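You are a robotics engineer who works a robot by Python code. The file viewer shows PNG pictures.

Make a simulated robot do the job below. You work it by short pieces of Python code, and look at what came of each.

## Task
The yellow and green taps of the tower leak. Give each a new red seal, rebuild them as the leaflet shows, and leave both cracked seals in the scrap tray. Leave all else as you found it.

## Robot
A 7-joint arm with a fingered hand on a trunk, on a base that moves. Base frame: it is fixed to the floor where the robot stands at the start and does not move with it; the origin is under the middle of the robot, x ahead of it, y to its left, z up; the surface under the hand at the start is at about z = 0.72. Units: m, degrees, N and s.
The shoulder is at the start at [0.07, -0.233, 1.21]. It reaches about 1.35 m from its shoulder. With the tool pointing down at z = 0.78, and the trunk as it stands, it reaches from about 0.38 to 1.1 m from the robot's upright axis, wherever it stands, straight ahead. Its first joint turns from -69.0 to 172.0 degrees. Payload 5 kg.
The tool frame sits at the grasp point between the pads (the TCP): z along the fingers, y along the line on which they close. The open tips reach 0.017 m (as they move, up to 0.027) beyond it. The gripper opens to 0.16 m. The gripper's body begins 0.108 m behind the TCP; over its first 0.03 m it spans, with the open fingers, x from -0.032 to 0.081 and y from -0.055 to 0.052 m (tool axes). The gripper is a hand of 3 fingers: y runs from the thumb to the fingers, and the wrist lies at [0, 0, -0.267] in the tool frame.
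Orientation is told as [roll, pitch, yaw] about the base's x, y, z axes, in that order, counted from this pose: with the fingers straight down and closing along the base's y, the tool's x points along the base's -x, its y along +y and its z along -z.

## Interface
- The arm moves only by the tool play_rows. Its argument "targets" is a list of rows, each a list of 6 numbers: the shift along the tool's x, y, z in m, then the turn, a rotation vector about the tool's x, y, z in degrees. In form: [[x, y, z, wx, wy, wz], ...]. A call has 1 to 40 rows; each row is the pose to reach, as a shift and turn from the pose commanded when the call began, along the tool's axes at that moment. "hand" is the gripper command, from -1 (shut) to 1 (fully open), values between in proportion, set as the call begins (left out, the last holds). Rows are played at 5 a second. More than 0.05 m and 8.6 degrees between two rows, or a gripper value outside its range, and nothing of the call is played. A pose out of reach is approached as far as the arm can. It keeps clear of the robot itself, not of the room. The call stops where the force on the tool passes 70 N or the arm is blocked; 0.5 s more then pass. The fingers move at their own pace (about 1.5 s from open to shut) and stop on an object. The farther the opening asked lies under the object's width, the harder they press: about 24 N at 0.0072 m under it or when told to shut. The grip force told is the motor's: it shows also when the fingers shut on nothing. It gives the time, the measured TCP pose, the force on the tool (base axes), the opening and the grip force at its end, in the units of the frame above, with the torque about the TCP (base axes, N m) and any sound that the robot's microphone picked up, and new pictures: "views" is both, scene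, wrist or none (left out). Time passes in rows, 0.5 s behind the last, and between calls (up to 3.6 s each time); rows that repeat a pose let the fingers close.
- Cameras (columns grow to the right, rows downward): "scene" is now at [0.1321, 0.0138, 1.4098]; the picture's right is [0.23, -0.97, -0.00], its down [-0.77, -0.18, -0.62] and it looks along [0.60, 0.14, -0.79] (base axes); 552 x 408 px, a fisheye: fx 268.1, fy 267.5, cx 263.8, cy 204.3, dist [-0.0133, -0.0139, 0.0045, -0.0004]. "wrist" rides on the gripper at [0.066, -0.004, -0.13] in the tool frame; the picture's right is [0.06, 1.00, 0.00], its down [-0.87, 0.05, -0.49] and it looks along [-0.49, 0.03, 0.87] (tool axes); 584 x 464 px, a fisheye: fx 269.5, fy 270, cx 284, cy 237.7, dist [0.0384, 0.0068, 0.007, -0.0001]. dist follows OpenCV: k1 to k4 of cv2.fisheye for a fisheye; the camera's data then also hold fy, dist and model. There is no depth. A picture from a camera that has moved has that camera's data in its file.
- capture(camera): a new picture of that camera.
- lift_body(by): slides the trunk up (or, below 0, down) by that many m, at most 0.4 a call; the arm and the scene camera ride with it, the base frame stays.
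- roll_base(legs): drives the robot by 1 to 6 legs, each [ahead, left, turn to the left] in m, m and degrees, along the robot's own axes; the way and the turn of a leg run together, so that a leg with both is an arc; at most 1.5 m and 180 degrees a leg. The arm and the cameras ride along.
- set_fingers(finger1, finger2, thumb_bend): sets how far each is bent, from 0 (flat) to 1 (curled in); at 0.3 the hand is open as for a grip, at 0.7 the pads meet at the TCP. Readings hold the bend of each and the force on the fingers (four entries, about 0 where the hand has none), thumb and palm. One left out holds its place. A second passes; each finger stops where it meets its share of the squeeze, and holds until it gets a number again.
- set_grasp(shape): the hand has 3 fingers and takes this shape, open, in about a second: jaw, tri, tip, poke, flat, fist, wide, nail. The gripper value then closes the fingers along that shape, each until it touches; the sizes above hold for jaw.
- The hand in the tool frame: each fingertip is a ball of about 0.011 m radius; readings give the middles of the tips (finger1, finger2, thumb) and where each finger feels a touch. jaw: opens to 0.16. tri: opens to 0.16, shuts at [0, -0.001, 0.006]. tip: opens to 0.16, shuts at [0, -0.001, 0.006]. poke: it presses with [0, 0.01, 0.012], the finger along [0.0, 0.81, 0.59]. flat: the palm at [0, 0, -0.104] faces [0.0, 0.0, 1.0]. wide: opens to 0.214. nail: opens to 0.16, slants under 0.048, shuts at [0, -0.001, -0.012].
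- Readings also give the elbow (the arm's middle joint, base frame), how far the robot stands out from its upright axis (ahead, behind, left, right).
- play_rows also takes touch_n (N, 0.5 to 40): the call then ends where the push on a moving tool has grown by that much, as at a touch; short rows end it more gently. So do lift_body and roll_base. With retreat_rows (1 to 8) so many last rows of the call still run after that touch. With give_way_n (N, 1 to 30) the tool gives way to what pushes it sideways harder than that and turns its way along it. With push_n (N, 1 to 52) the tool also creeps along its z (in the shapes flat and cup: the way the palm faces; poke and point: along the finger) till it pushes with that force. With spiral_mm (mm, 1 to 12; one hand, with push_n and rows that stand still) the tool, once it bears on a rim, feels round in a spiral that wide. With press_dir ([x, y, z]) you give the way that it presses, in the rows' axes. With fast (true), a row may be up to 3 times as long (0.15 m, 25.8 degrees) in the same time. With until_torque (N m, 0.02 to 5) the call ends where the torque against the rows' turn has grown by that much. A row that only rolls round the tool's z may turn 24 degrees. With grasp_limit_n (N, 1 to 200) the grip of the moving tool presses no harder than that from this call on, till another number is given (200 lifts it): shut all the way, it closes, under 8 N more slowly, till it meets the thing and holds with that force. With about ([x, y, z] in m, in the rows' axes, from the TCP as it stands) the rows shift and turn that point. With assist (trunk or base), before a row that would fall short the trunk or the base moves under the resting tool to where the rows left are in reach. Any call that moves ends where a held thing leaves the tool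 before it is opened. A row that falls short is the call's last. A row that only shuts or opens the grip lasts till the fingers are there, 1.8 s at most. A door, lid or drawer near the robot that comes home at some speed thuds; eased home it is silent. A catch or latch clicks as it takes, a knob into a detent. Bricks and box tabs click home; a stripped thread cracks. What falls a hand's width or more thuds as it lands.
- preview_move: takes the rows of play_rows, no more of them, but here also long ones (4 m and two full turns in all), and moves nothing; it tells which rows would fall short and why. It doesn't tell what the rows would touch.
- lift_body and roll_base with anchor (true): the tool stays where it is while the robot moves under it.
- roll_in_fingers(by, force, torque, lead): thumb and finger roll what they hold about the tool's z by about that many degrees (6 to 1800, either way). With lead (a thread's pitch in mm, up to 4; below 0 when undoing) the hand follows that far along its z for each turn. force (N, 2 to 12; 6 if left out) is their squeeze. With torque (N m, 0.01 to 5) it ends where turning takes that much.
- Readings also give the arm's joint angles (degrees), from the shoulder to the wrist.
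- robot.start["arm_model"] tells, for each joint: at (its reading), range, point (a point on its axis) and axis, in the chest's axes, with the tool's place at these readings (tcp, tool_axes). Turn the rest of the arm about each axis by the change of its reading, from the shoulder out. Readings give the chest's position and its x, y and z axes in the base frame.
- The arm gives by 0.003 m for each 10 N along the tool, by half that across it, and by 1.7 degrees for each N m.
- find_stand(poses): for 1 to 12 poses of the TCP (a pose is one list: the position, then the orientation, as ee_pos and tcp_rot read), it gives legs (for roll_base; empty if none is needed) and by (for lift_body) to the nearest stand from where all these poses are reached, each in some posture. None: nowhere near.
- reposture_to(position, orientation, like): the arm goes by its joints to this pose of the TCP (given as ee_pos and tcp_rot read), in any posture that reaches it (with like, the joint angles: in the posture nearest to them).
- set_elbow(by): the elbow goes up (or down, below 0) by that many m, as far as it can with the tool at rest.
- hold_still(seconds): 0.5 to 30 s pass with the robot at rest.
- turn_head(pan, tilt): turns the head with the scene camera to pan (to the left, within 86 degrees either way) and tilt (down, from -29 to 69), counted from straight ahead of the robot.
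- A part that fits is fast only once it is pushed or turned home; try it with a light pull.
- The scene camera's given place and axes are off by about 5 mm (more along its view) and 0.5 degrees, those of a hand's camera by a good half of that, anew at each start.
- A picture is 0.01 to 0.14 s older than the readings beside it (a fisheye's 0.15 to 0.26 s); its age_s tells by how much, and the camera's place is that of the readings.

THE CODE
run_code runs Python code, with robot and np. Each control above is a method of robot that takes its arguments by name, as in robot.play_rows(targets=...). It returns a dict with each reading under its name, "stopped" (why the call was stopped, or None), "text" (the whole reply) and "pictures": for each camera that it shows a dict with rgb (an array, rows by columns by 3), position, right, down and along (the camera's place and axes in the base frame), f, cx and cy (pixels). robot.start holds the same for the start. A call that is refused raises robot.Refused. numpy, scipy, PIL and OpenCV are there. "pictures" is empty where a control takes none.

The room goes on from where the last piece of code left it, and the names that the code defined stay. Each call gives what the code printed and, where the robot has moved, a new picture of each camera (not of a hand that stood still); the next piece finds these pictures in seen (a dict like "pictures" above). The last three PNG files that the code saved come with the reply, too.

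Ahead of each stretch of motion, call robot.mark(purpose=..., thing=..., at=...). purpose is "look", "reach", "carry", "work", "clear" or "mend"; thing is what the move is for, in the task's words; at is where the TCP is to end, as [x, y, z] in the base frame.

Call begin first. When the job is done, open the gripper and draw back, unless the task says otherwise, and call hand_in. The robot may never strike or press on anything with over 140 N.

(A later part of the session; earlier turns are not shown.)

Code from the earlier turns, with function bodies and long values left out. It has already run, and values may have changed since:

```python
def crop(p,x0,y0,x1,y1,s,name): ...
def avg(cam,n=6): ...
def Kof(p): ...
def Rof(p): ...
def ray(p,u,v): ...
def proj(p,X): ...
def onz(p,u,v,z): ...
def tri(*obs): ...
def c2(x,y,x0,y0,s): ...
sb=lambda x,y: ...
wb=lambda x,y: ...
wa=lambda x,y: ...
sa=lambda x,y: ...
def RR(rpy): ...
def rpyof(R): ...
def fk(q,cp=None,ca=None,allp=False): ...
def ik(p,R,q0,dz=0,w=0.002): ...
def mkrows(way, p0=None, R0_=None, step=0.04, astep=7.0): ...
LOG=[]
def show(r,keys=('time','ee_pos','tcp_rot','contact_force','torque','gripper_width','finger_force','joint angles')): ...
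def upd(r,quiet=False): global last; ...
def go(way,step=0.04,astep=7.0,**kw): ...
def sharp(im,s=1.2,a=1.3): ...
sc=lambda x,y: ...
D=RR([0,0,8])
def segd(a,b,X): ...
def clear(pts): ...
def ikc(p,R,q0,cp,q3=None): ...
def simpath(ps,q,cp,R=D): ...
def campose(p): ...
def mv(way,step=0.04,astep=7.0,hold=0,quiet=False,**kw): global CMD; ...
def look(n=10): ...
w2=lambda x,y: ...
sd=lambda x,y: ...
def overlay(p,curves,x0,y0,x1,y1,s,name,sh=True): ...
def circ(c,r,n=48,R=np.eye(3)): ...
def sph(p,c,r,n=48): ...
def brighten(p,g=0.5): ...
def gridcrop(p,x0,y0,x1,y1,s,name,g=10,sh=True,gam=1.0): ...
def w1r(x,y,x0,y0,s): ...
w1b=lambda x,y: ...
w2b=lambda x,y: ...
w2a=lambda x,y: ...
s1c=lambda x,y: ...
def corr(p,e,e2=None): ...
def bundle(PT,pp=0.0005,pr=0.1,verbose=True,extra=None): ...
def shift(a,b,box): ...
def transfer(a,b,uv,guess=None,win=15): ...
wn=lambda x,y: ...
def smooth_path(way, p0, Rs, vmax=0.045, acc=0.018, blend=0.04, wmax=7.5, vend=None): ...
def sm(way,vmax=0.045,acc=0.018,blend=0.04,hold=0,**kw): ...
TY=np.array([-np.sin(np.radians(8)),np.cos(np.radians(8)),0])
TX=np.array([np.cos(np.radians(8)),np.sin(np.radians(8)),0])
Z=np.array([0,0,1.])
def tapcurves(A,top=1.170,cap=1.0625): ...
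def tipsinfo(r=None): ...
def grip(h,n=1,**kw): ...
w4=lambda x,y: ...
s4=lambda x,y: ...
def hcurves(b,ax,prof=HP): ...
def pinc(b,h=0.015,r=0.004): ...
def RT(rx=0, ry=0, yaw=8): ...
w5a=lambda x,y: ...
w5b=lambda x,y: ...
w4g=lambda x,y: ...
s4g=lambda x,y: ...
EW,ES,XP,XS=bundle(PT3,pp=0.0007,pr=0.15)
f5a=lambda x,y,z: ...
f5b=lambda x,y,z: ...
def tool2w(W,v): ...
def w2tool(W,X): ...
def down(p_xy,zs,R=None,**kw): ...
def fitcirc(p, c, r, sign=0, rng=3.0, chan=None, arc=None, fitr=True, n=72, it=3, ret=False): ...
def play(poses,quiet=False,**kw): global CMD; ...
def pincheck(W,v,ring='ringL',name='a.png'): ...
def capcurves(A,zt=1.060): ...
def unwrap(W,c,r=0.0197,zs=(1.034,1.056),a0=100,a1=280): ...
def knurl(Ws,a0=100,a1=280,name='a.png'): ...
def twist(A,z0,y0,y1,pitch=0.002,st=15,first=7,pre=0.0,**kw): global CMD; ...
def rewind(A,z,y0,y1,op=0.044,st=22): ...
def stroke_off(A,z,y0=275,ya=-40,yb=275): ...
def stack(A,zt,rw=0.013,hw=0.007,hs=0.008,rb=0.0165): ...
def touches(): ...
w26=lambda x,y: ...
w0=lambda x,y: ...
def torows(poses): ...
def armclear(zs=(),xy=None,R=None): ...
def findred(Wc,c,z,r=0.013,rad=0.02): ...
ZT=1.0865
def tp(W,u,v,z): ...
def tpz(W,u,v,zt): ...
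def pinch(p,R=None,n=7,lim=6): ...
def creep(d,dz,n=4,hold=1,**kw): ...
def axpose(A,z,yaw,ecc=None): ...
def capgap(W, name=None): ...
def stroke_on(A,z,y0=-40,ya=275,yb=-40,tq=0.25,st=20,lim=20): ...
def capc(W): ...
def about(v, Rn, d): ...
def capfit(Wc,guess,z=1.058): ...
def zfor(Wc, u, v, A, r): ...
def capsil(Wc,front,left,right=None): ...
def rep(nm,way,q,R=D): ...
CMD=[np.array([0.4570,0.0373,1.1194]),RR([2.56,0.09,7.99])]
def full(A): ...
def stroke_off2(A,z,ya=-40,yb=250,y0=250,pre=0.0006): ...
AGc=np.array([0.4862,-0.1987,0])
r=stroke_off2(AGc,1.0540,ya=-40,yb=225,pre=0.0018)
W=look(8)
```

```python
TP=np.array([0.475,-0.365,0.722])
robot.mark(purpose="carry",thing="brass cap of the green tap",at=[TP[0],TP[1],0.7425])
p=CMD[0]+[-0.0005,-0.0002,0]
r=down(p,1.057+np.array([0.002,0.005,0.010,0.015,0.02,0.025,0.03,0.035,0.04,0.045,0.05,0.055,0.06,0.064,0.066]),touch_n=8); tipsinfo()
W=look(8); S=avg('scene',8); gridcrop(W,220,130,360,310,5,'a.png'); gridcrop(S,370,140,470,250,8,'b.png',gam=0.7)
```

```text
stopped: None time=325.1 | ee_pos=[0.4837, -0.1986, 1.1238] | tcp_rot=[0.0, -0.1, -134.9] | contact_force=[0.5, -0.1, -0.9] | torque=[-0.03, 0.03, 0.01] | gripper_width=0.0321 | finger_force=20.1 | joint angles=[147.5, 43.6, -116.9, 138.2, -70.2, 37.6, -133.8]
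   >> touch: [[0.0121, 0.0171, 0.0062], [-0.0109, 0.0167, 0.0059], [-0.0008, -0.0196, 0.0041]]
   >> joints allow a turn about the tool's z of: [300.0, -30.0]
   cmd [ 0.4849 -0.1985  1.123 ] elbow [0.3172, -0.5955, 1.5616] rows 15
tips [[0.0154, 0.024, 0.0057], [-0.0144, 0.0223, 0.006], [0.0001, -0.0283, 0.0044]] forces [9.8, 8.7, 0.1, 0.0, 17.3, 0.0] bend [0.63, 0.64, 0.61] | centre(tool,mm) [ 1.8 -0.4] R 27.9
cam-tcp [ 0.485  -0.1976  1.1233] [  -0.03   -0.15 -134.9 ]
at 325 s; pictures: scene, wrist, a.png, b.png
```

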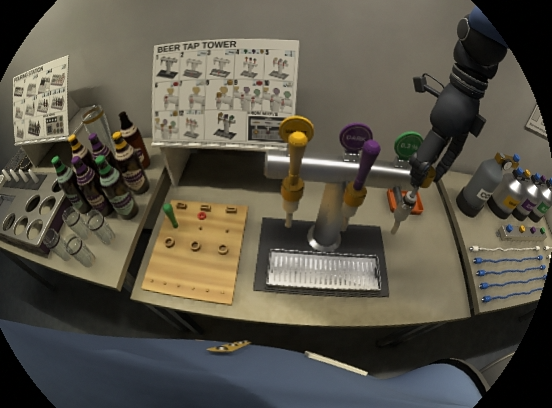

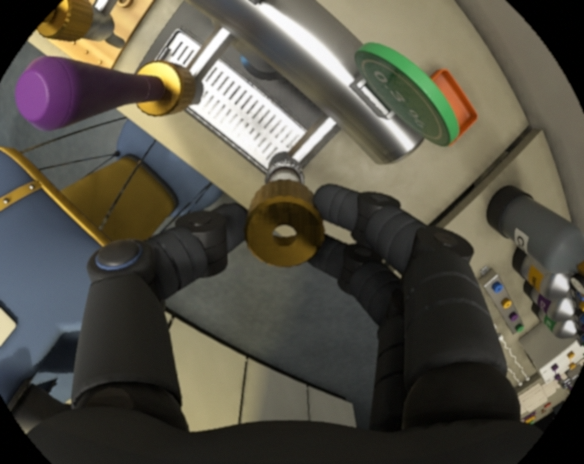

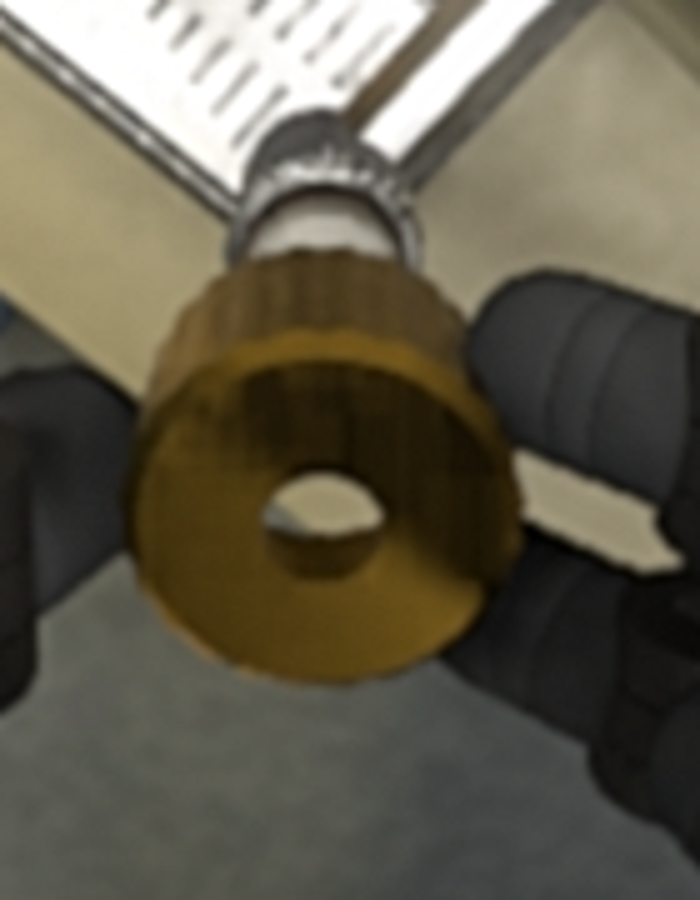

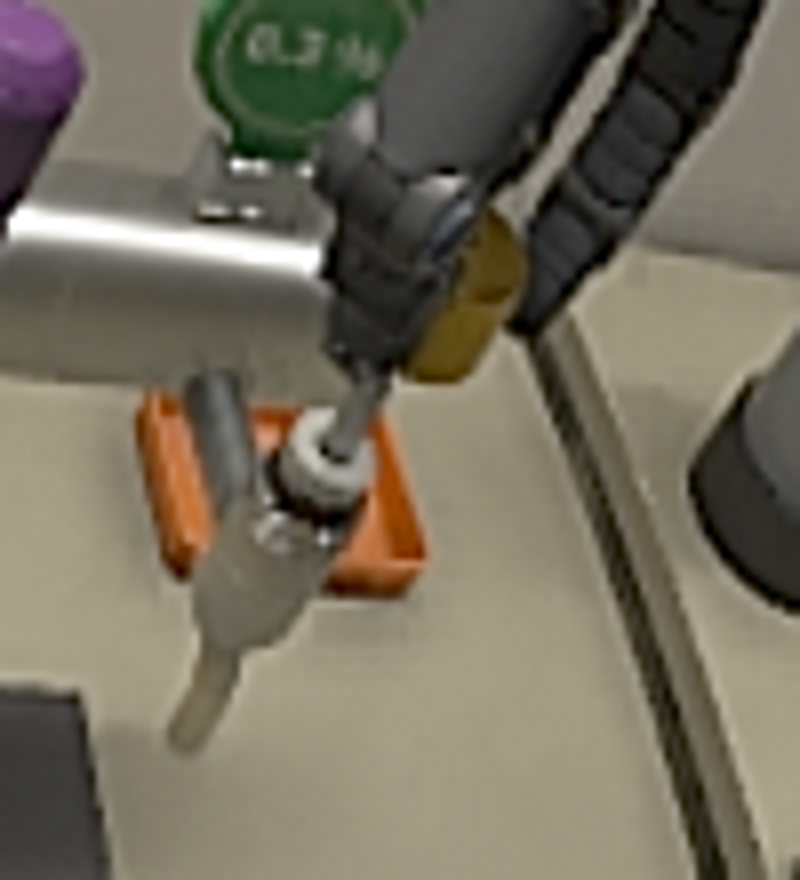

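```python
R1=RT(0,0,185); R2=RT(0,0,125)
r=sm([(np.array([TP[0]+0.003,TP[1],1.127]),R1,0.06),(np.array([TP[0],TP[1],0.755]),R2)],vmax=0.047,acc=0.016)
r=down(TP,[0.751,0.7475,0.745,0.743,0.741,0.739,0.737],touch_n=3); armclear()
```

```text
stopped: None time=329.0 | ee_pos=[0.4771, -0.3668, 0.7555] | tcp_rot=[-0.1, -0.1, 125.3] | contact_force=[0.6, 0.3, -1.8] | torque=[-0.02, 0.03, 0.02] | gripper_width=0.0319 | finger_force=19.2 | joint angles=[114.6, 63.1, -136.3, 137.2, -65.5, -9.8, -57.6]
   >> touch: [[0.0114, 0.0165, 0.006], [-0.0116, 0.0162, 0.0059], [-0.0011, -0.0199, 0.004]]
   >> joints allow a turn about the tool's z of: [230.0, -110.0]
   cmd [ 0.475 -0.365  0.755] elbow [0.3302, -0.7189, 1.2981] rows 17
stopped: stopped in row 7: the force on the tool changed by as much as was asked; the commanded pose now lies on the row's line, as far along as the tool got time=331.0 | ee_pos=[0.4775, -0.3664, 0.7417] | tcp_rot=[-0.1, -0.1, 125.4] | contact_force=[0.2, 1.3, -0.8] | torque=[0.01, 0.0, 0.0] | gripper_width=0.0319 | finger_force=20.3 | joint angles=[106.3, 65.1, -128.3, 136.2, -68.5, -12.0, -58.7]
   >> touch: [[0.0122, 0.017, 0.0061], [-0.0107, 0.0165, 0.0061], [-0.0009, -0.0207, 0.0045]]
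   >> joints allow a turn about the tool's z of: [230.0, -110.0]
   >> stopped in row 7: the force on the tool changed by as much as was asked; the commanded pose now lies on the row's line, as far along as the tool got
   cmd [ 0.475  -0.365   0.7417] elbow [0.3298, -0.7301, 1.2619] rows 7
now [ 106.3   65.1 -128.3  136.2  -68.5  -12.   -58.7] [ 0.329 -0.733  1.263] 0.187
at 331 s; pictures: scene, wrist
```

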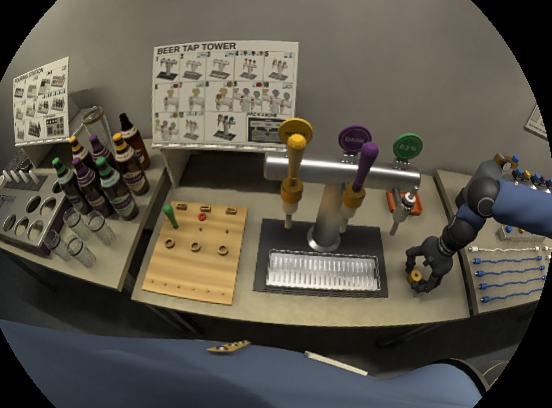

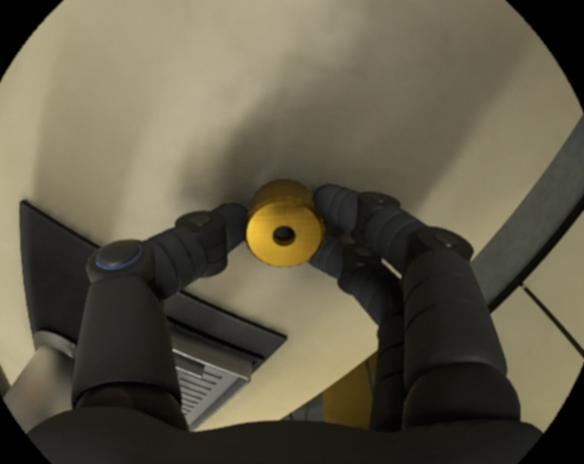

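```python
CPARK=(CMD[0].copy(),CMD[1].copy()); WCP=look(6)
cc=fitcirc(corr(WCP,EW),[0.477,-0.366,0.752],0.0184,chan=[1,0,-1],sign=-1); print(cc,w2tool(WCP,cc[0])*1000); CAPXY=cc[0]
p0=CMD[0].copy()
robot.mark(purpose="clear",thing="brass cap of the green tap",at=[p0[0],p0[1],0.81])
ps=[(p0,CMD[1])]+smooth_path([(p0+0.07*Z,RT(0,0,112))],p0,CMD[1],vmax=0.04,acc=0.015)
r=play(ps,hand=0.054/0.08-1,quiet=True)
g=np.array([0.4865,-0.1985,0])
robot.mark(purpose="reach",thing="ring of the green tap",at=[g[0],g[1],1.049])
r=upd(robot.set_grasp(shape='nail'),True)
r=sm([(np.array([0.478,-0.355,1.135]),RT(0,0,40),0.07),(g+1.135*Z,D,0.025),(g+1.10*Z,D)],vmax=0.047,acc=0.016,hold=1,hand=0.04/0.08-1,grasp_limit_n=6)
tipsinfo()
W=look(10); Wc=corr(W,EW); gridcrop(W,220,130,360,310,5,'a.png')
```

```text
cam-tcp [ 0.4784 -0.3662  0.7388] [ -0.17  -0.19 125.15]
(array([ 0.4798, -0.3677,  0.752 ]), np.float64(0.018199802298229373), np.float64(0.13203048733232378)) [  1.9878  -0.2711 -13.2005]
stopped: None time=338.4 | ee_pos=[0.486, -0.1992, 1.0986] | tcp_rot=[0.1, -0.1, 8.1] | contact_force=[0.0, -0.5, -0.2] | torque=[-0.01, -0.01, 0.0] | gripper_width=0.0401 | finger_force=0.1 | joint angles=[144.3, 43.9, -117.2, 139.5, -69.5, 33.9, 84.5]
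   >> joints allow a turn about the tool's z of: [80.0, -250.0]
   cmd [ 0.4865 -0.1985  1.1   ] elbow [0.334, -0.5983, 1.5494] rows 19
tips [[0.0155, 0.0296, -0.0117], [-0.0148, 0.0317, -0.0121], [0.0004, -0.0327, -0.0132]] forces [0.0, 0.0, 0.1, 0.0, 0.1, 0.0] bend [0.65, 0.64, 0.5] | centre(tool,mm) [-1.7  0.8] R 33.6
cam-tcp [ 0.4872 -0.1994  1.0978] [ 0.12 -0.03  7.88]
at 338 s; pictures: scene, wrist, a.png
```

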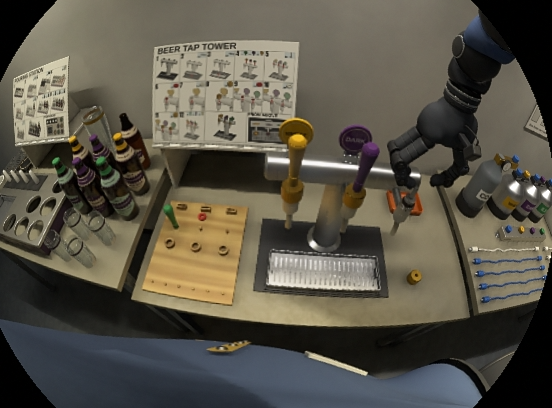

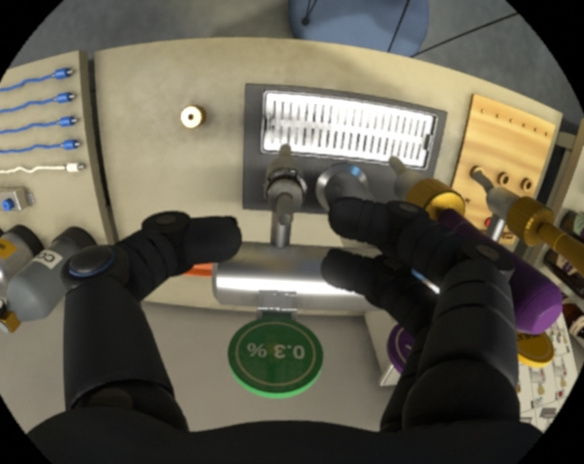

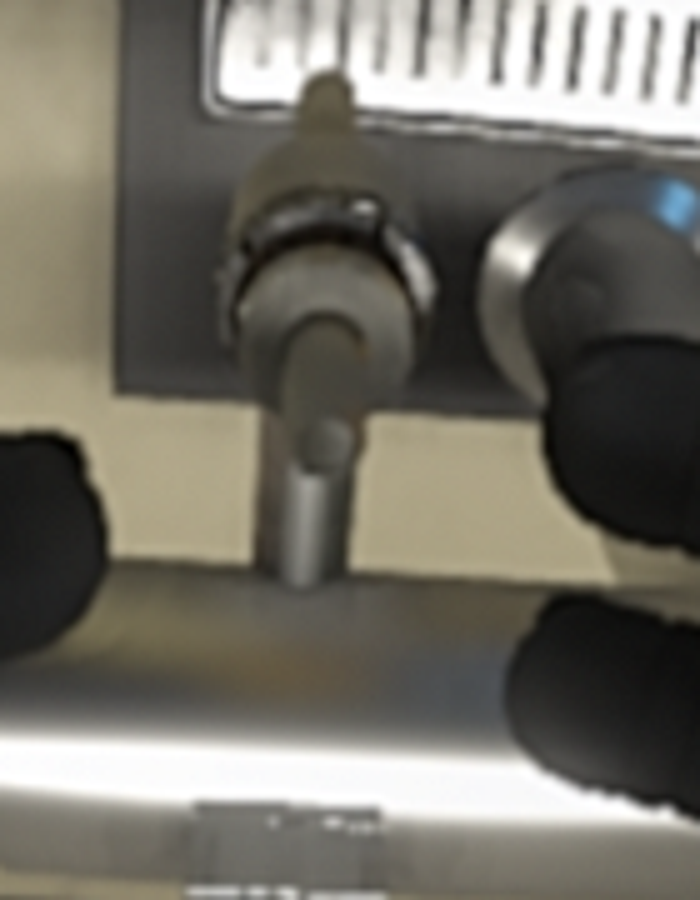

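```python
W=look(16); Wc=corr(W,EW)
tip=onz(Wc,*c2(322,443,220,130,5),ZT); print('tip',tip,w2tool(W,tip)*1000)
rc=fitcirc(Wc,[0.4865,-0.1985,1.0565],0.012,rng=1.8,arc=[(40,140),(220,320)],fitr=True); print(rc,w2tool(W,rc[0])*1000)
rf=fitcirc(Wc,[0.4865,-0.1985,1.049],0.012,rng=1.8,arc=[(120,240)],fitr=False,sign=-1); print(rf,w2tool(W,rf[0])*1000)
c=rf[0]
overlay(Wc,[np.r_[circ([c[0],c[1],1.0565],0.012),circ(tip,0.0035,20)],circ(c,0.012),circ([c[0],c[1],1.041],0.0133)],255,155,320,235,11,'a.png')
gridcrop(W,255,155,320,235,11,'b.png',gam=0.6)
S=avg('scene',12); gridcrop(S,385,170,435,235,14,'c.png',gam=0.6)
```

```text
cam-tcp [ 0.4872 -0.1994  1.0978] [ 0.12 -0.03  7.88]
tip [ 0.4874 -0.1993  1.0865] [-0.2517  0.0787 11.3484]
(array([ 0.4849, -0.1987,  1.0565]), np.float64(0.012201903281650005), np.float64(0.15507461708201847)) [ 2.1323  0.9199 41.3488]
(array([ 0.4875, -0.1989,  1.049 ]), 0.012, np.float64(0.08064884000912695)) [-0.318   0.3405 48.8491]
at 338 s; pictures: a.png, b.png, c.png
```

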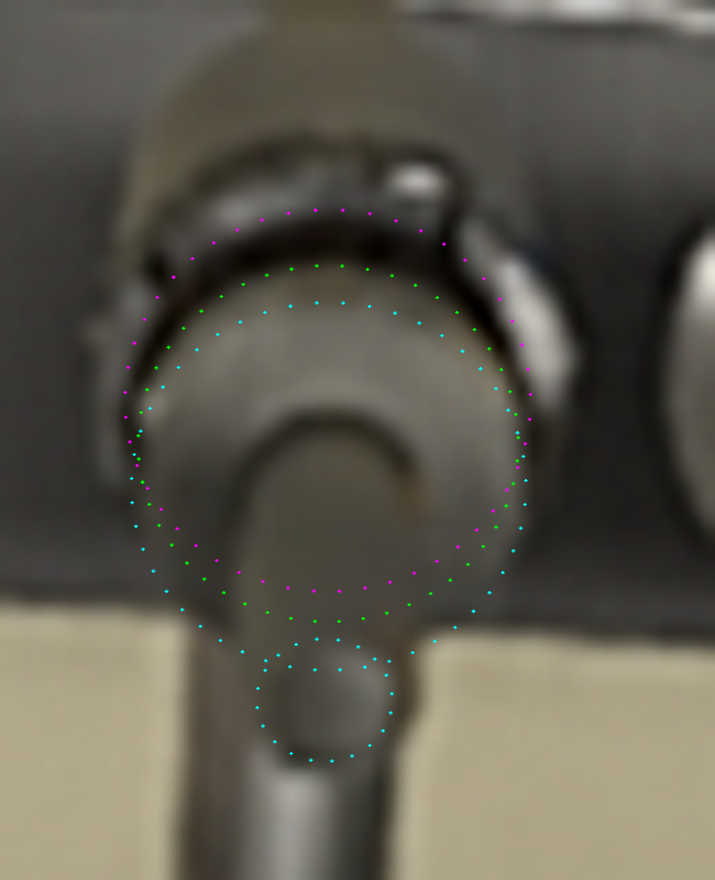

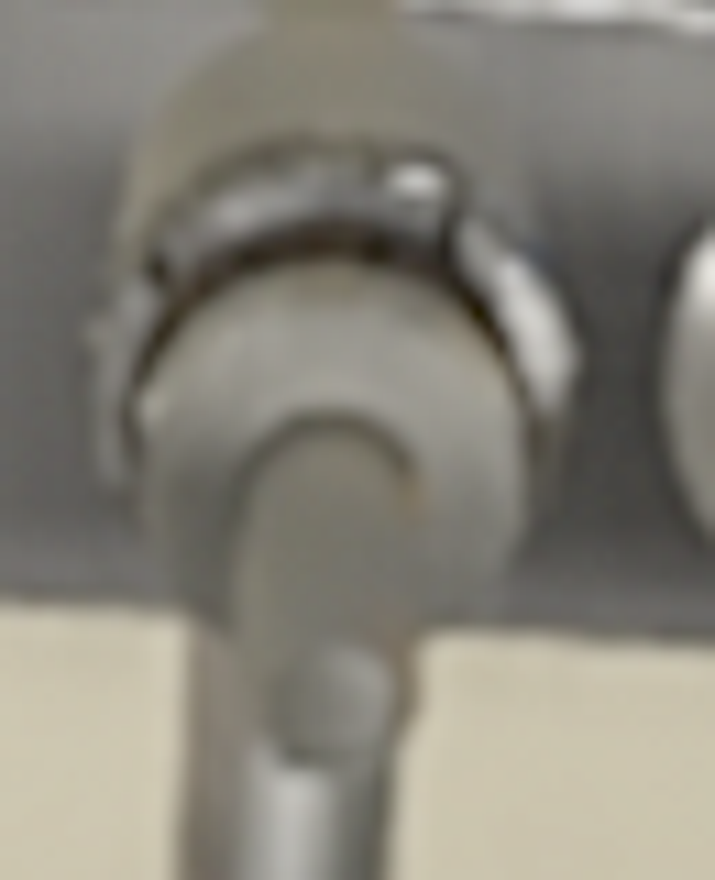

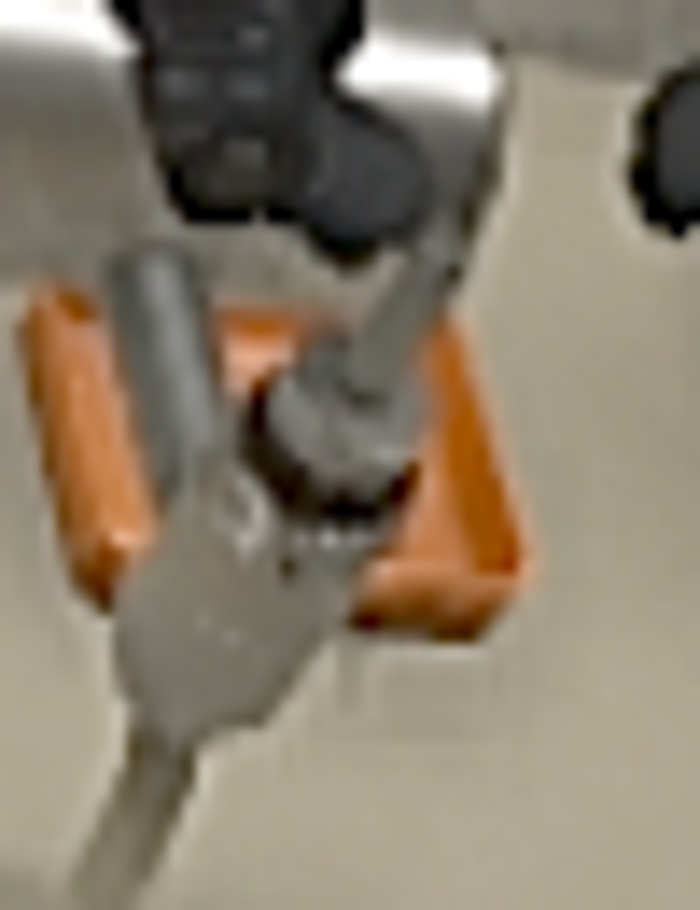

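```python
for r in LOG:
    if 'ee_pos' in r and 92<r['time']<184 and r['ee_pos'][2]>1.0:
        print(r['time'],r['ee_pos'],r['tcp_rot'],r['gripper_width'],r['finger_force'],r.get('touch'),r['contact_force'],(r['stopped'] or '')[:20])
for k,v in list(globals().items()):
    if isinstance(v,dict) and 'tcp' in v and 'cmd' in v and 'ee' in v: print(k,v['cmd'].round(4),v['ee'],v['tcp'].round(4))
```

```text
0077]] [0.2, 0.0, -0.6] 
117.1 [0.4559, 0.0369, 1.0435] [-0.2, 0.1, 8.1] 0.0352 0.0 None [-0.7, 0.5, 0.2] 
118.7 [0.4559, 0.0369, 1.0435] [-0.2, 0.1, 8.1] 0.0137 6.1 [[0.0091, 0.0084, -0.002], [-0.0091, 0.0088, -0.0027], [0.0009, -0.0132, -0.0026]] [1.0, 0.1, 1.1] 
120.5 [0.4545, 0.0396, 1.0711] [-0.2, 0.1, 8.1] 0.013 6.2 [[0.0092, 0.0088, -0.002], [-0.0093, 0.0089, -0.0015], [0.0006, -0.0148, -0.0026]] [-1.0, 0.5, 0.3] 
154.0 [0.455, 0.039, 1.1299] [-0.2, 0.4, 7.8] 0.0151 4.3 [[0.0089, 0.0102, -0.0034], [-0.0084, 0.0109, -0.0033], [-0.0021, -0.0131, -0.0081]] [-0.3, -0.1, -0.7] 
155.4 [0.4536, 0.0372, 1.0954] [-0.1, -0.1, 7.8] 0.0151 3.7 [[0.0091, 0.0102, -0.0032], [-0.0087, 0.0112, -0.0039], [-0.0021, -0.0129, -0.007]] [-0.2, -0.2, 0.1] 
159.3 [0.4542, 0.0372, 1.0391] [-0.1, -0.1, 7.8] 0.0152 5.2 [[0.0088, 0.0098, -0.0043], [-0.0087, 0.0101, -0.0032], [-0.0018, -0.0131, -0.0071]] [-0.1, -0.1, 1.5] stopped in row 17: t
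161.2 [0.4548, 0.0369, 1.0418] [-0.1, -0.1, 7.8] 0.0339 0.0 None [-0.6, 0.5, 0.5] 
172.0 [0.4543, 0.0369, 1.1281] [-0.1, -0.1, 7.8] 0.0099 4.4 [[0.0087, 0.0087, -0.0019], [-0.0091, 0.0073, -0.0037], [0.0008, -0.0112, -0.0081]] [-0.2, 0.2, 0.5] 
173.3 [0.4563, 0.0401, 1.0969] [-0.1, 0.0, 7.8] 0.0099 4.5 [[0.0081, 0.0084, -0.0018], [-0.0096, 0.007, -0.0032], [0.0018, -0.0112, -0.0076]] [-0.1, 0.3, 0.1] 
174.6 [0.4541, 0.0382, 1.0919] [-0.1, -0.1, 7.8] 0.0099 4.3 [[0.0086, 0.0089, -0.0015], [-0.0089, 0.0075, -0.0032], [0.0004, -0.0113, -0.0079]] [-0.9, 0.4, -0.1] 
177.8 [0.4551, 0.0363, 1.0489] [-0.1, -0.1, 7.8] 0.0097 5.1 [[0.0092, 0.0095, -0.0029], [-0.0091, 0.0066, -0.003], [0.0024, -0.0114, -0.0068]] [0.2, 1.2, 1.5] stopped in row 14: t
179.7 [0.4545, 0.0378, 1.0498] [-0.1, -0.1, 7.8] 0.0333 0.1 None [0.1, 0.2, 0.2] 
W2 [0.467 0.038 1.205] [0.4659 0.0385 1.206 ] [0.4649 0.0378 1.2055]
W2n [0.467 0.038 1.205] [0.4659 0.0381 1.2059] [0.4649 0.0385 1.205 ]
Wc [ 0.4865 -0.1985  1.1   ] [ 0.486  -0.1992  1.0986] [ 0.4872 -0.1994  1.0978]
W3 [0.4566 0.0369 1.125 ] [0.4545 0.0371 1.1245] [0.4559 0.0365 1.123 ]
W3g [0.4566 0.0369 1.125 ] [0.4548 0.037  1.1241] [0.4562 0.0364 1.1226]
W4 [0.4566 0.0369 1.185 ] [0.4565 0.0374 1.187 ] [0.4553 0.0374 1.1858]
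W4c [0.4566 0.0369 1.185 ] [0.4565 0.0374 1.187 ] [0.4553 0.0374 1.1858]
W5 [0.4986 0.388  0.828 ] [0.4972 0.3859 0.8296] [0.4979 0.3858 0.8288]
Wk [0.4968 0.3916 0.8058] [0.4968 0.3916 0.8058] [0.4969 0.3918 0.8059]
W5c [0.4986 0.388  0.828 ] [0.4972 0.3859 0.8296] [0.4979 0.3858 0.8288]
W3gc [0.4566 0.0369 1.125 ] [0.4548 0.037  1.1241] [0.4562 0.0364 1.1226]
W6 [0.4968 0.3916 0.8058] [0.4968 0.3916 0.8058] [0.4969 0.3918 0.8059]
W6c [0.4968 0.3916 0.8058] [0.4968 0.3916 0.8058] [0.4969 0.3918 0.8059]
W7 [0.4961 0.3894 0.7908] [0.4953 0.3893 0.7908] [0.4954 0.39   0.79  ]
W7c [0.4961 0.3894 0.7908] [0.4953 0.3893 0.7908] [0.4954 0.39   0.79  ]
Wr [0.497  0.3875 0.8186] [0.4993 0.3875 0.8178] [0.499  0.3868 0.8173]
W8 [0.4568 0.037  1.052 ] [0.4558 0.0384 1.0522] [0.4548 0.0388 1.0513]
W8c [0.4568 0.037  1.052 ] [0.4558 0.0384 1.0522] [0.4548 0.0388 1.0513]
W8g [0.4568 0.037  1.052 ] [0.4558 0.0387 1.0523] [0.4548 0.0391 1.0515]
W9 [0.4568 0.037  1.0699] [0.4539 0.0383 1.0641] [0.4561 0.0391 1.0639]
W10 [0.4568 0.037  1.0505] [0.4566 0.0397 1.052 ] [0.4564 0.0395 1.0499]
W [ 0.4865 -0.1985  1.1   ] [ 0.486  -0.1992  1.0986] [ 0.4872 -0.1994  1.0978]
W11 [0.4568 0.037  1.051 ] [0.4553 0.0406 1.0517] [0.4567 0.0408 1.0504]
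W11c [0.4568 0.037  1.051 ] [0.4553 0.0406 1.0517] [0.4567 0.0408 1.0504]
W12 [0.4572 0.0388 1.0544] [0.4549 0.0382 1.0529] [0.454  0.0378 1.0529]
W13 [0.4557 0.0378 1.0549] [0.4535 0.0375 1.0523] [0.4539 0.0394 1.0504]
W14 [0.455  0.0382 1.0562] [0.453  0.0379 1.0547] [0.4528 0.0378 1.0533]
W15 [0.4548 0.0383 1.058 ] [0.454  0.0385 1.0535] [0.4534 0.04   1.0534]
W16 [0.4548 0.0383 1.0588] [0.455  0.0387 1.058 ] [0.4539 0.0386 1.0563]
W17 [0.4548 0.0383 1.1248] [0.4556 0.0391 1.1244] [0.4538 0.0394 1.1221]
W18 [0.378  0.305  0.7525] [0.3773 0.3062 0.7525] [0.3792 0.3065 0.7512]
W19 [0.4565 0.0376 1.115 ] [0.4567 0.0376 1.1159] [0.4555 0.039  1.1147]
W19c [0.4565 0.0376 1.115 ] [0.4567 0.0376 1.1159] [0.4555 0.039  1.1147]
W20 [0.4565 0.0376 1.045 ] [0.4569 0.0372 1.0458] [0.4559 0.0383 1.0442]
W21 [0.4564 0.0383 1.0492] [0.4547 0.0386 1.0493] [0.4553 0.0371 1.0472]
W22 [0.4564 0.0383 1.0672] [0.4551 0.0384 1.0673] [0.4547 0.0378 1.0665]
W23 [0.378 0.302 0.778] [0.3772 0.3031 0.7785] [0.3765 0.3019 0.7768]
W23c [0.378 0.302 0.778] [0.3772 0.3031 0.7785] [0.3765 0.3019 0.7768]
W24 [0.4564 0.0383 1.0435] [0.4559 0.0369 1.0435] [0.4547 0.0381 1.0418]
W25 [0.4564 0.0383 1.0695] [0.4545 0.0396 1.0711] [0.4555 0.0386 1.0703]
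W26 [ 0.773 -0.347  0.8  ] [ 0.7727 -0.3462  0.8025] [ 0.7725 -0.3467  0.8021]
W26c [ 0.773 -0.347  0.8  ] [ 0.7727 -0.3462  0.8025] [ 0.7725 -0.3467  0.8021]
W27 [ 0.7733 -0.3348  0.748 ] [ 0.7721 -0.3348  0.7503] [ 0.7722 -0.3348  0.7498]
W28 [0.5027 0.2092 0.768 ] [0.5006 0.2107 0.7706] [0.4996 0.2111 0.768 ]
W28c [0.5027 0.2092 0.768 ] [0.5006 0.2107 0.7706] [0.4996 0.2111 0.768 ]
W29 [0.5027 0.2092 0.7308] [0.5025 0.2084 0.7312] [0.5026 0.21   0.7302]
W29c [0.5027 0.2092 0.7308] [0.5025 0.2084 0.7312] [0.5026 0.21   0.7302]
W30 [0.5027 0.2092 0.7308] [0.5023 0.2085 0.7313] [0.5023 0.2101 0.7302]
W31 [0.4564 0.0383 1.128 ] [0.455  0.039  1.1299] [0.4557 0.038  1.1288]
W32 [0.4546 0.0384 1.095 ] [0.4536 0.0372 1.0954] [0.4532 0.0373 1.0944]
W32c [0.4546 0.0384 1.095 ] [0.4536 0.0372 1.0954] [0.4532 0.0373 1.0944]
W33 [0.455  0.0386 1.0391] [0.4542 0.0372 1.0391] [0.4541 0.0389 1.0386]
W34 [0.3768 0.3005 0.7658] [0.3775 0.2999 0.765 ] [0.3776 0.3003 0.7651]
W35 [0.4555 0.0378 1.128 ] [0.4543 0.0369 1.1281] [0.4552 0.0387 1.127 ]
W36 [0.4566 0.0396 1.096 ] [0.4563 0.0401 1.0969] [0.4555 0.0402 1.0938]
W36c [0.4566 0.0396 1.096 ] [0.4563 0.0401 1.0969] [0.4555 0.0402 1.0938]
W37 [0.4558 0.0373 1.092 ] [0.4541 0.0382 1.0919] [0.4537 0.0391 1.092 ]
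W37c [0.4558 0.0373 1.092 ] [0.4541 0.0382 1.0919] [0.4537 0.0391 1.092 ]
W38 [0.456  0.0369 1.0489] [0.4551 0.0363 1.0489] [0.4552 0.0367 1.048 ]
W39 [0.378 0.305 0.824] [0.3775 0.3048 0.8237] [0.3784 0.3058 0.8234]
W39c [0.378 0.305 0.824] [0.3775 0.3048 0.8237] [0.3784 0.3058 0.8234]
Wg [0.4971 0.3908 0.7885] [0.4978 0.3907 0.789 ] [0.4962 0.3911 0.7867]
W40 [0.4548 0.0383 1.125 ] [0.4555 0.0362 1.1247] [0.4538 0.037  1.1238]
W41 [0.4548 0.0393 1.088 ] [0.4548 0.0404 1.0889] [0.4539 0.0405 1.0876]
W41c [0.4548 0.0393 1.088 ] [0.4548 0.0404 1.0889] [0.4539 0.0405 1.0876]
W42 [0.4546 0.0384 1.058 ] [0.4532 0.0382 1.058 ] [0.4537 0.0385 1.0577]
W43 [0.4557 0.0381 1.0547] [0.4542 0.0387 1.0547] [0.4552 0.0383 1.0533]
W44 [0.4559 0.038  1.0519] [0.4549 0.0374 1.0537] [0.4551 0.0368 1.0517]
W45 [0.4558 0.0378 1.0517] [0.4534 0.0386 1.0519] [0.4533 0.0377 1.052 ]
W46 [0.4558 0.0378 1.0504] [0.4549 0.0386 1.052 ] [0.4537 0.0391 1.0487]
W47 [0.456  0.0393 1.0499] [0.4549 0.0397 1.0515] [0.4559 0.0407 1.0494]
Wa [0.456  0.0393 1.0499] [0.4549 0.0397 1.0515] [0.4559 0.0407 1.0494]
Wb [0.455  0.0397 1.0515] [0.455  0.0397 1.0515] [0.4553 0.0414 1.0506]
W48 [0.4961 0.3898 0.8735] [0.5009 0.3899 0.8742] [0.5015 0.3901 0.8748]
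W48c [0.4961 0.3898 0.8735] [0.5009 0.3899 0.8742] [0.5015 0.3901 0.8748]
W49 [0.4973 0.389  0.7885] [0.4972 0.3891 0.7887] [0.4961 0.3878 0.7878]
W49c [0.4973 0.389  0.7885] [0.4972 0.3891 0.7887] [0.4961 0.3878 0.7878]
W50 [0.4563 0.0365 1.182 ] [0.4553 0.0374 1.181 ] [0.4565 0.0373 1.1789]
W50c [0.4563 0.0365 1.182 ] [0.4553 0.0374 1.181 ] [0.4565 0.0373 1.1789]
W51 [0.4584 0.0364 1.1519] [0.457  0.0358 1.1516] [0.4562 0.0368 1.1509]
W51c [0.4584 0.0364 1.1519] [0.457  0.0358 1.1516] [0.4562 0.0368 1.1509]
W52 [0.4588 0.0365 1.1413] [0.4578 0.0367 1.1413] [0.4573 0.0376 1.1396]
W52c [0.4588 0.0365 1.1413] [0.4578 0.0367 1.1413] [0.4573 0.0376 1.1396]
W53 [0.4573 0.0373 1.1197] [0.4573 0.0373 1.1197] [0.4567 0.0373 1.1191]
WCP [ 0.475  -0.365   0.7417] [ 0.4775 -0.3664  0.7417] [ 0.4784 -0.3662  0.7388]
at 338 s; pictures: none, as the robot has not moved
```

```python
r=down(CMD[0],[1.096,1.085,1.070,1.059,1.053,1.0505,1.0497,1.0497])
W=look(12); Wc=corr(W,EW)
rf=fitcirc(Wc,[0.4870,-0.1985,1.049],0.012,rng=1.8,arc=[(120,240)],fitr=False,sign=-1); print(rf,w2tool(W,rf[0])*1000)
c=rf[0]; overlay(Wc,[np.r_[circ([c[0],c[1],1.0565],0.012),circ([c[0],c[1],ZT],0.0035,20)],circ(c,0.012),circ([c[0],c[1],1.041],0.0133)],225,175,355,295,7,'a.png')
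S=avg('scene',12); gridcrop(S,380,160,450,235,12,'c.png',gam=0.6)
```

```text
stopped: None time=340.2 | ee_pos=[0.4873, -0.1997, 1.0478] | tcp_rot=[0.1, -0.1, 8.0] | contact_force=[-0.2, 0.4, -0.2] | torque=[0.0, -0.03, 0.03] | gripper_width=0.0401 | finger_force=0.0 | joint angles=[139.7, 43.5, -118.9, 141.5, -67.6, 27.3, 86.3]
   >> joints allow a turn about the tool's z of: [80.0, -250.0]
   cmd [ 0.4865 -0.1985  1.0497] elbow [0.3627, -0.5961, 1.5274] rows 8
cam-tcp [ 0.486  -0.1987  1.0477] [ 0.11 -0.08  7.8 ]
(array([ 0.485 , -0.1979,  1.049 ]), 0.012, np.float64(0.037322732727675174)) [ 0.8476  0.955  -1.2978]
at 340 s; pictures: scene, wrist, a.png, c.png
```

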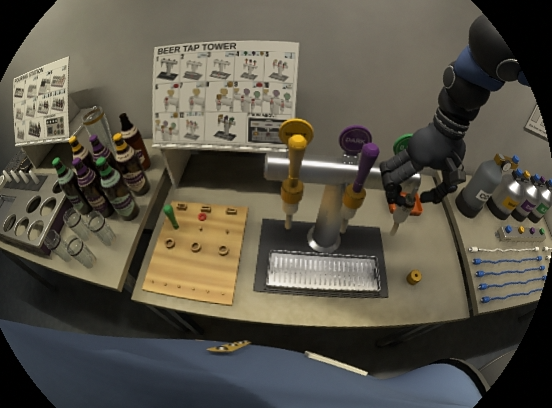

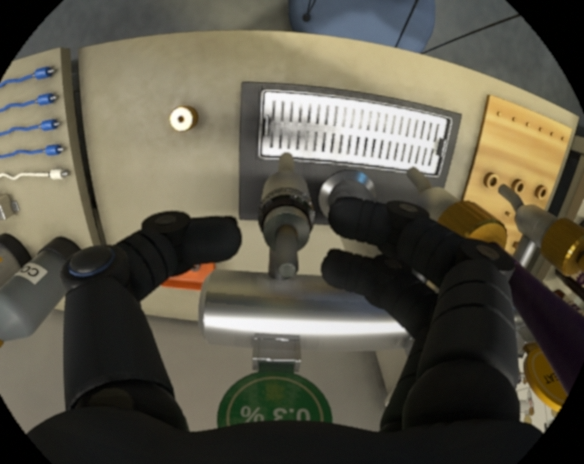

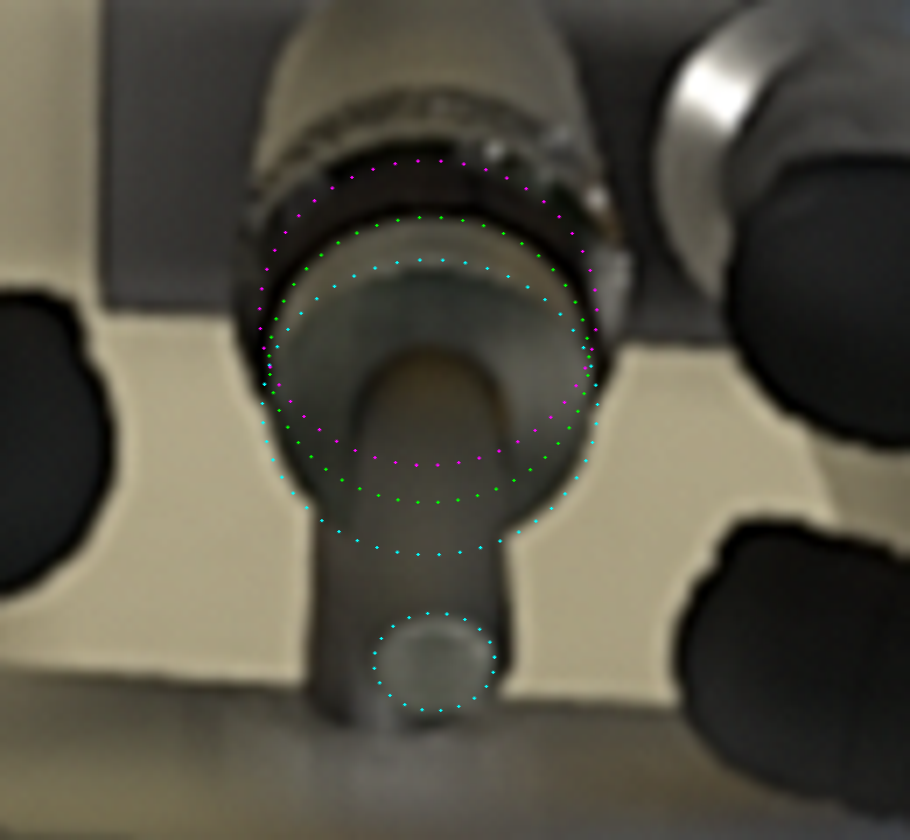

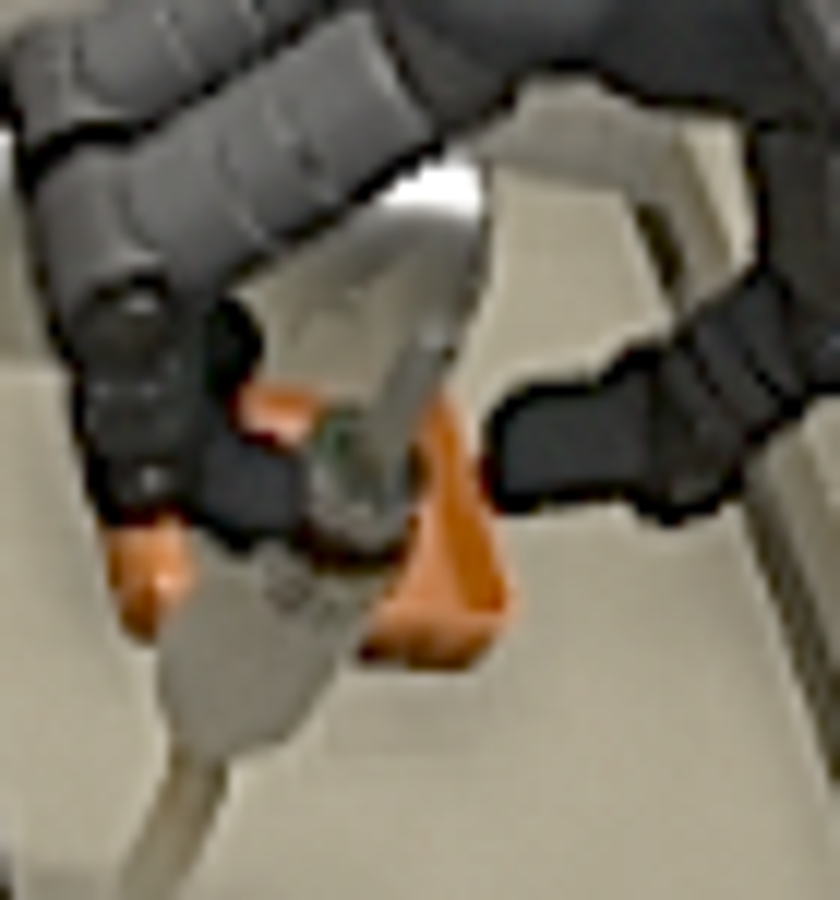

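```python
p=CMD[0]-0.0006*TX+0.0008*TY+0.0012*Z
r=pinch(p); print(r['ee_pos'])
```

```text
width 0.011 force 4.3 [-1.2, 0.2, -0.2]
tips [[0.015, 0.0149, -0.0113], [-0.0148, 0.0147, -0.0131], [0.0008, -0.0203, -0.0125]] forces [2.6, 2.0, 0.0, 0.0, 3.1, 0.1] bend [0.72, 0.73, 0.57] | centre(tool,mm) [0.2 0.4] R 20.7
touch centre [0.4 0.8] r 11.6 z [-1.7 -1.7 -7. ]
[0.4877, -0.1987, 1.0503]
at 343 s; pictures: scene, wrist
```

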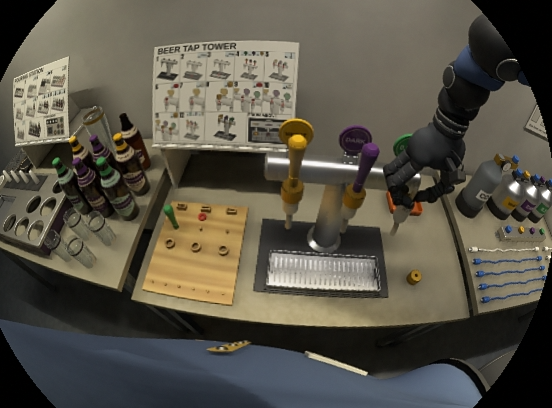

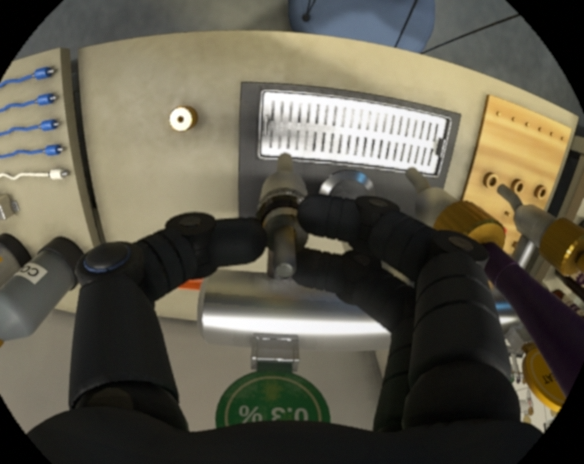

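```python
robot.mark(purpose="carry",thing="ring of the green tap",at=[CAPXY[0],CAPXY[1],0.752])
r=down(CMD[0],[1.053,1.058,1.066,1.074,1.082,1.090,1.098,1.104,1.106,1.106]); tipsinfo(); touches()
W=look(12); Wc=corr(W,EW); gridcrop(W,235,150,345,280,7,'a.png',gam=0.6)
S=avg('scene',12); gridcrop(S,380,150,450,235,11,'c.png',gam=0.6)
```

```text
stopped: None time=345.3 | ee_pos=[0.486, -0.1964, 1.1055] | tcp_rot=[0.1, -0.1, 8.0] | contact_force=[-0.1, -0.5, -1.7] | torque=[0.0, 0.03, 0.01] | gripper_width=0.011 | finger_force=4.1 | joint angles=[144.6, 43.8, -116.6, 139.2, -69.8, 34.6, 84.5]
   >> touch: [[0.0096, 0.0079, -0.0022], [-0.0088, 0.0066, -0.0019], [0.001, -0.0112, -0.0066]]
   >> joints allow a turn about the tool's z of: [80.0, -250.0]
   cmd [ 0.4858 -0.1978  1.106 ] elbow [0.3318, -0.6015, 1.5514] rows 10
tips [[0.015, 0.0149, -0.0113], [-0.0148, 0.0147, -0.0131], [0.0008, -0.0203, -0.0125]] forces [3.3, 2.2, 0.0, 0.1, 3.5, 0.0] bend [0.72, 0.73, 0.57] | centre(tool,mm) [0.2 0.4] R 20.7
touch centre [0.9 0.3] r 11.5 z [-2.2 -1.9 -6.6]
cam-tcp [ 0.4855 -0.1976  1.1047] [ 0.14 -0.03  7.93]
at 345 s; pictures: scene, wrist, a.png, c.png
```

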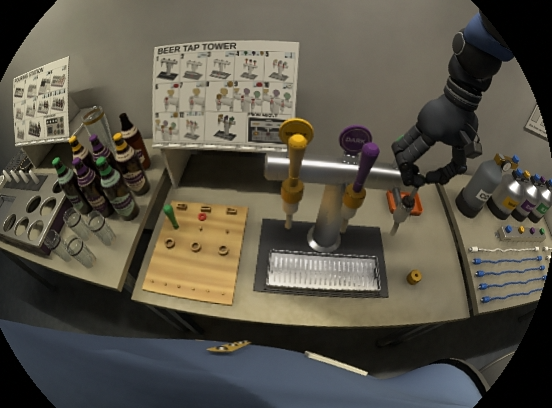

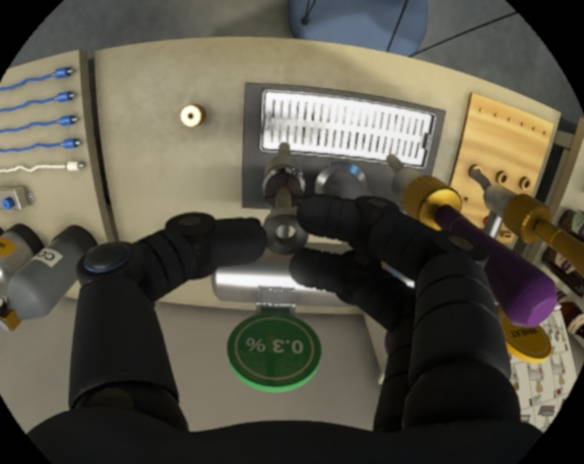

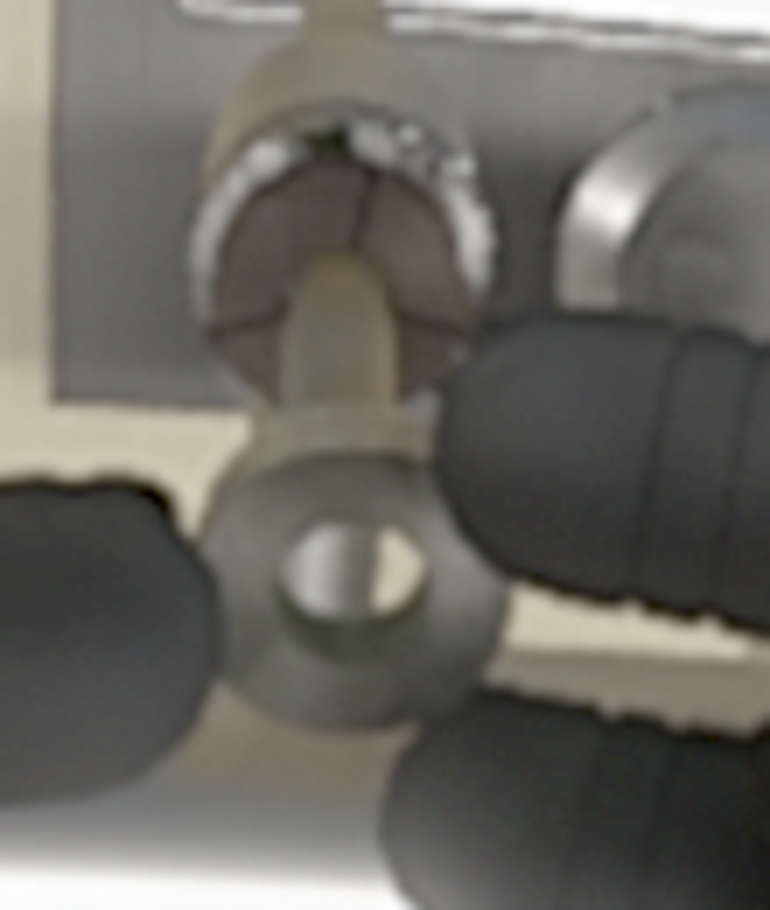

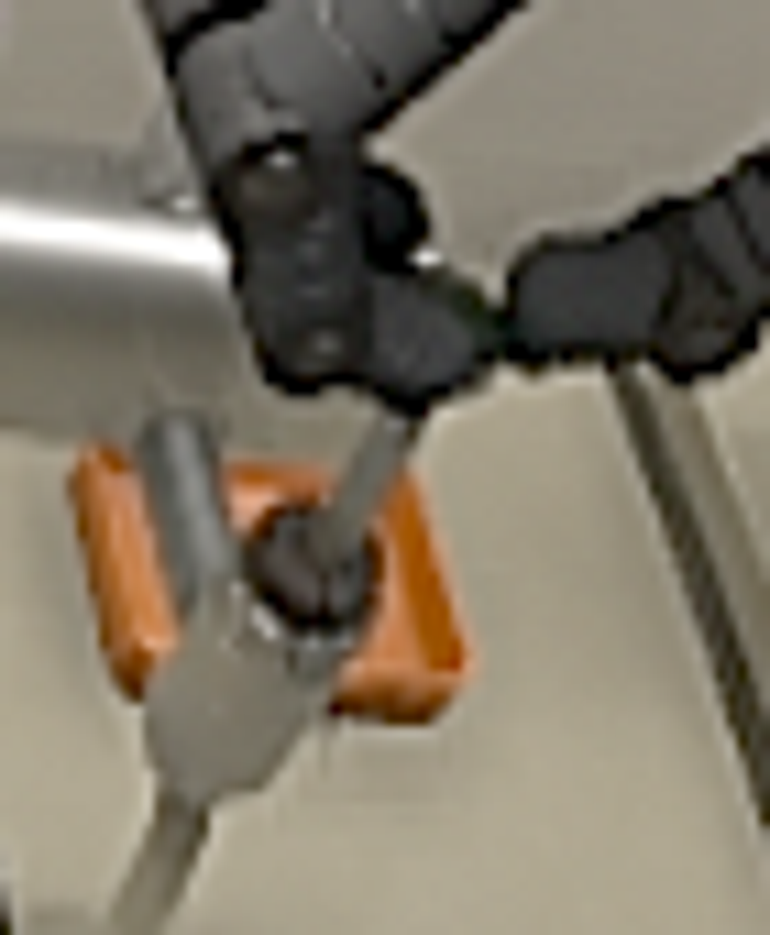

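```python
cw=fitcirc(Wc,onz(Wc,191,115,0.752),0.0184,rng=5,fitr=True); print(cw)
SEALG=fitcirc(Wc,[0.4865,-0.1985,1.048],0.0133,rng=1.5,arc=[(80,280)],fitr=False,sign=1); print(SEALG)
q=np.array([0.4775,-0.3662,0])
r=sm([(q+1.11*Z,D,0.05),(q+0.763*Z,D)],vmax=0.047,acc=0.016)
r=down(q,[0.759,0.756,0.754,0.752,0.750,0.748],touch_n=2.5); touches()
W=look(8); gridcrop(W,220,150,360,310,5,'a.png',gam=0.7)
```

```text
(array([ 0.4784, -0.3666,  0.752 ]), np.float64(0.018966158367120994), np.float64(0.13417761184524868))
(array([ 0.4846, -0.1982,  1.048 ]), 0.0133, np.float64(0.1220961297048765))
stopped: None time=348.8 | ee_pos=[0.4782, -0.3677, 0.7636] | tcp_rot=[-0.1, 0.0, 8.0] | contact_force=[0.0, 0.0, 0.3] | torque=[-0.01, 0.01, -0.02] | gripper_width=0.0105 | finger_force=4.1 | joint angles=[114.7, 63.4, -134.8, 137.4, -67.0, -8.9, 60.0]
   >> touch: [[0.0086, 0.0077, -0.0022], [-0.0093, 0.0074, -0.0018], [0.0009, -0.0114, -0.0076]]
   >> joints allow a turn about the tool's z of: [110.0, -230.0]
   cmd [ 0.4775 -0.3662  0.763 ] elbow [0.3316, -0.7224, 1.2982] rows 15
stopped: stopped in row 6: the force on the tool changed by as much as was asked; the commanded pose now lies on the row's line, as far along as the tool got time=350.6 | ee_pos=[0.479, -0.3689, 0.7508] | tcp_rot=[-0.1, 0.0, 8.0] | contact_force=[-0.4, -0.6, 0.3] | torque=[0.02, 0.01, 0.03] | gripper_width=0.0109 | finger_force=5.7 | joint angles=[106.2, 65.5, -126.4, 136.4, -70.4, -11.0, 59.0]
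   >> touch: [[0.0091, 0.0069, -0.0016], [-0.009, 0.0067, -0.0033], [0.0004, -0.0121, -0.0072]]
   >> joints allow a turn about the tool's z of: [110.0, -230.0]
   >> stopped in row 6: the force on the tool changed by as much as was asked; the commanded pose now lies on the row's line, as far along as the tool got
   cmd [ 0.4775 -0.3662  0.7508] elbow [0.3281, -0.7326, 1.2624] rows 6
touch centre [ 0.1 -0.5] r 11.6 z [-1.6 -3.3 -7.2]
cam-tcp [ 0.4793 -0.3687  0.7502] [-0.14 -0.16  7.89]
at 351 s; pictures: scene, wrist, a.png
```

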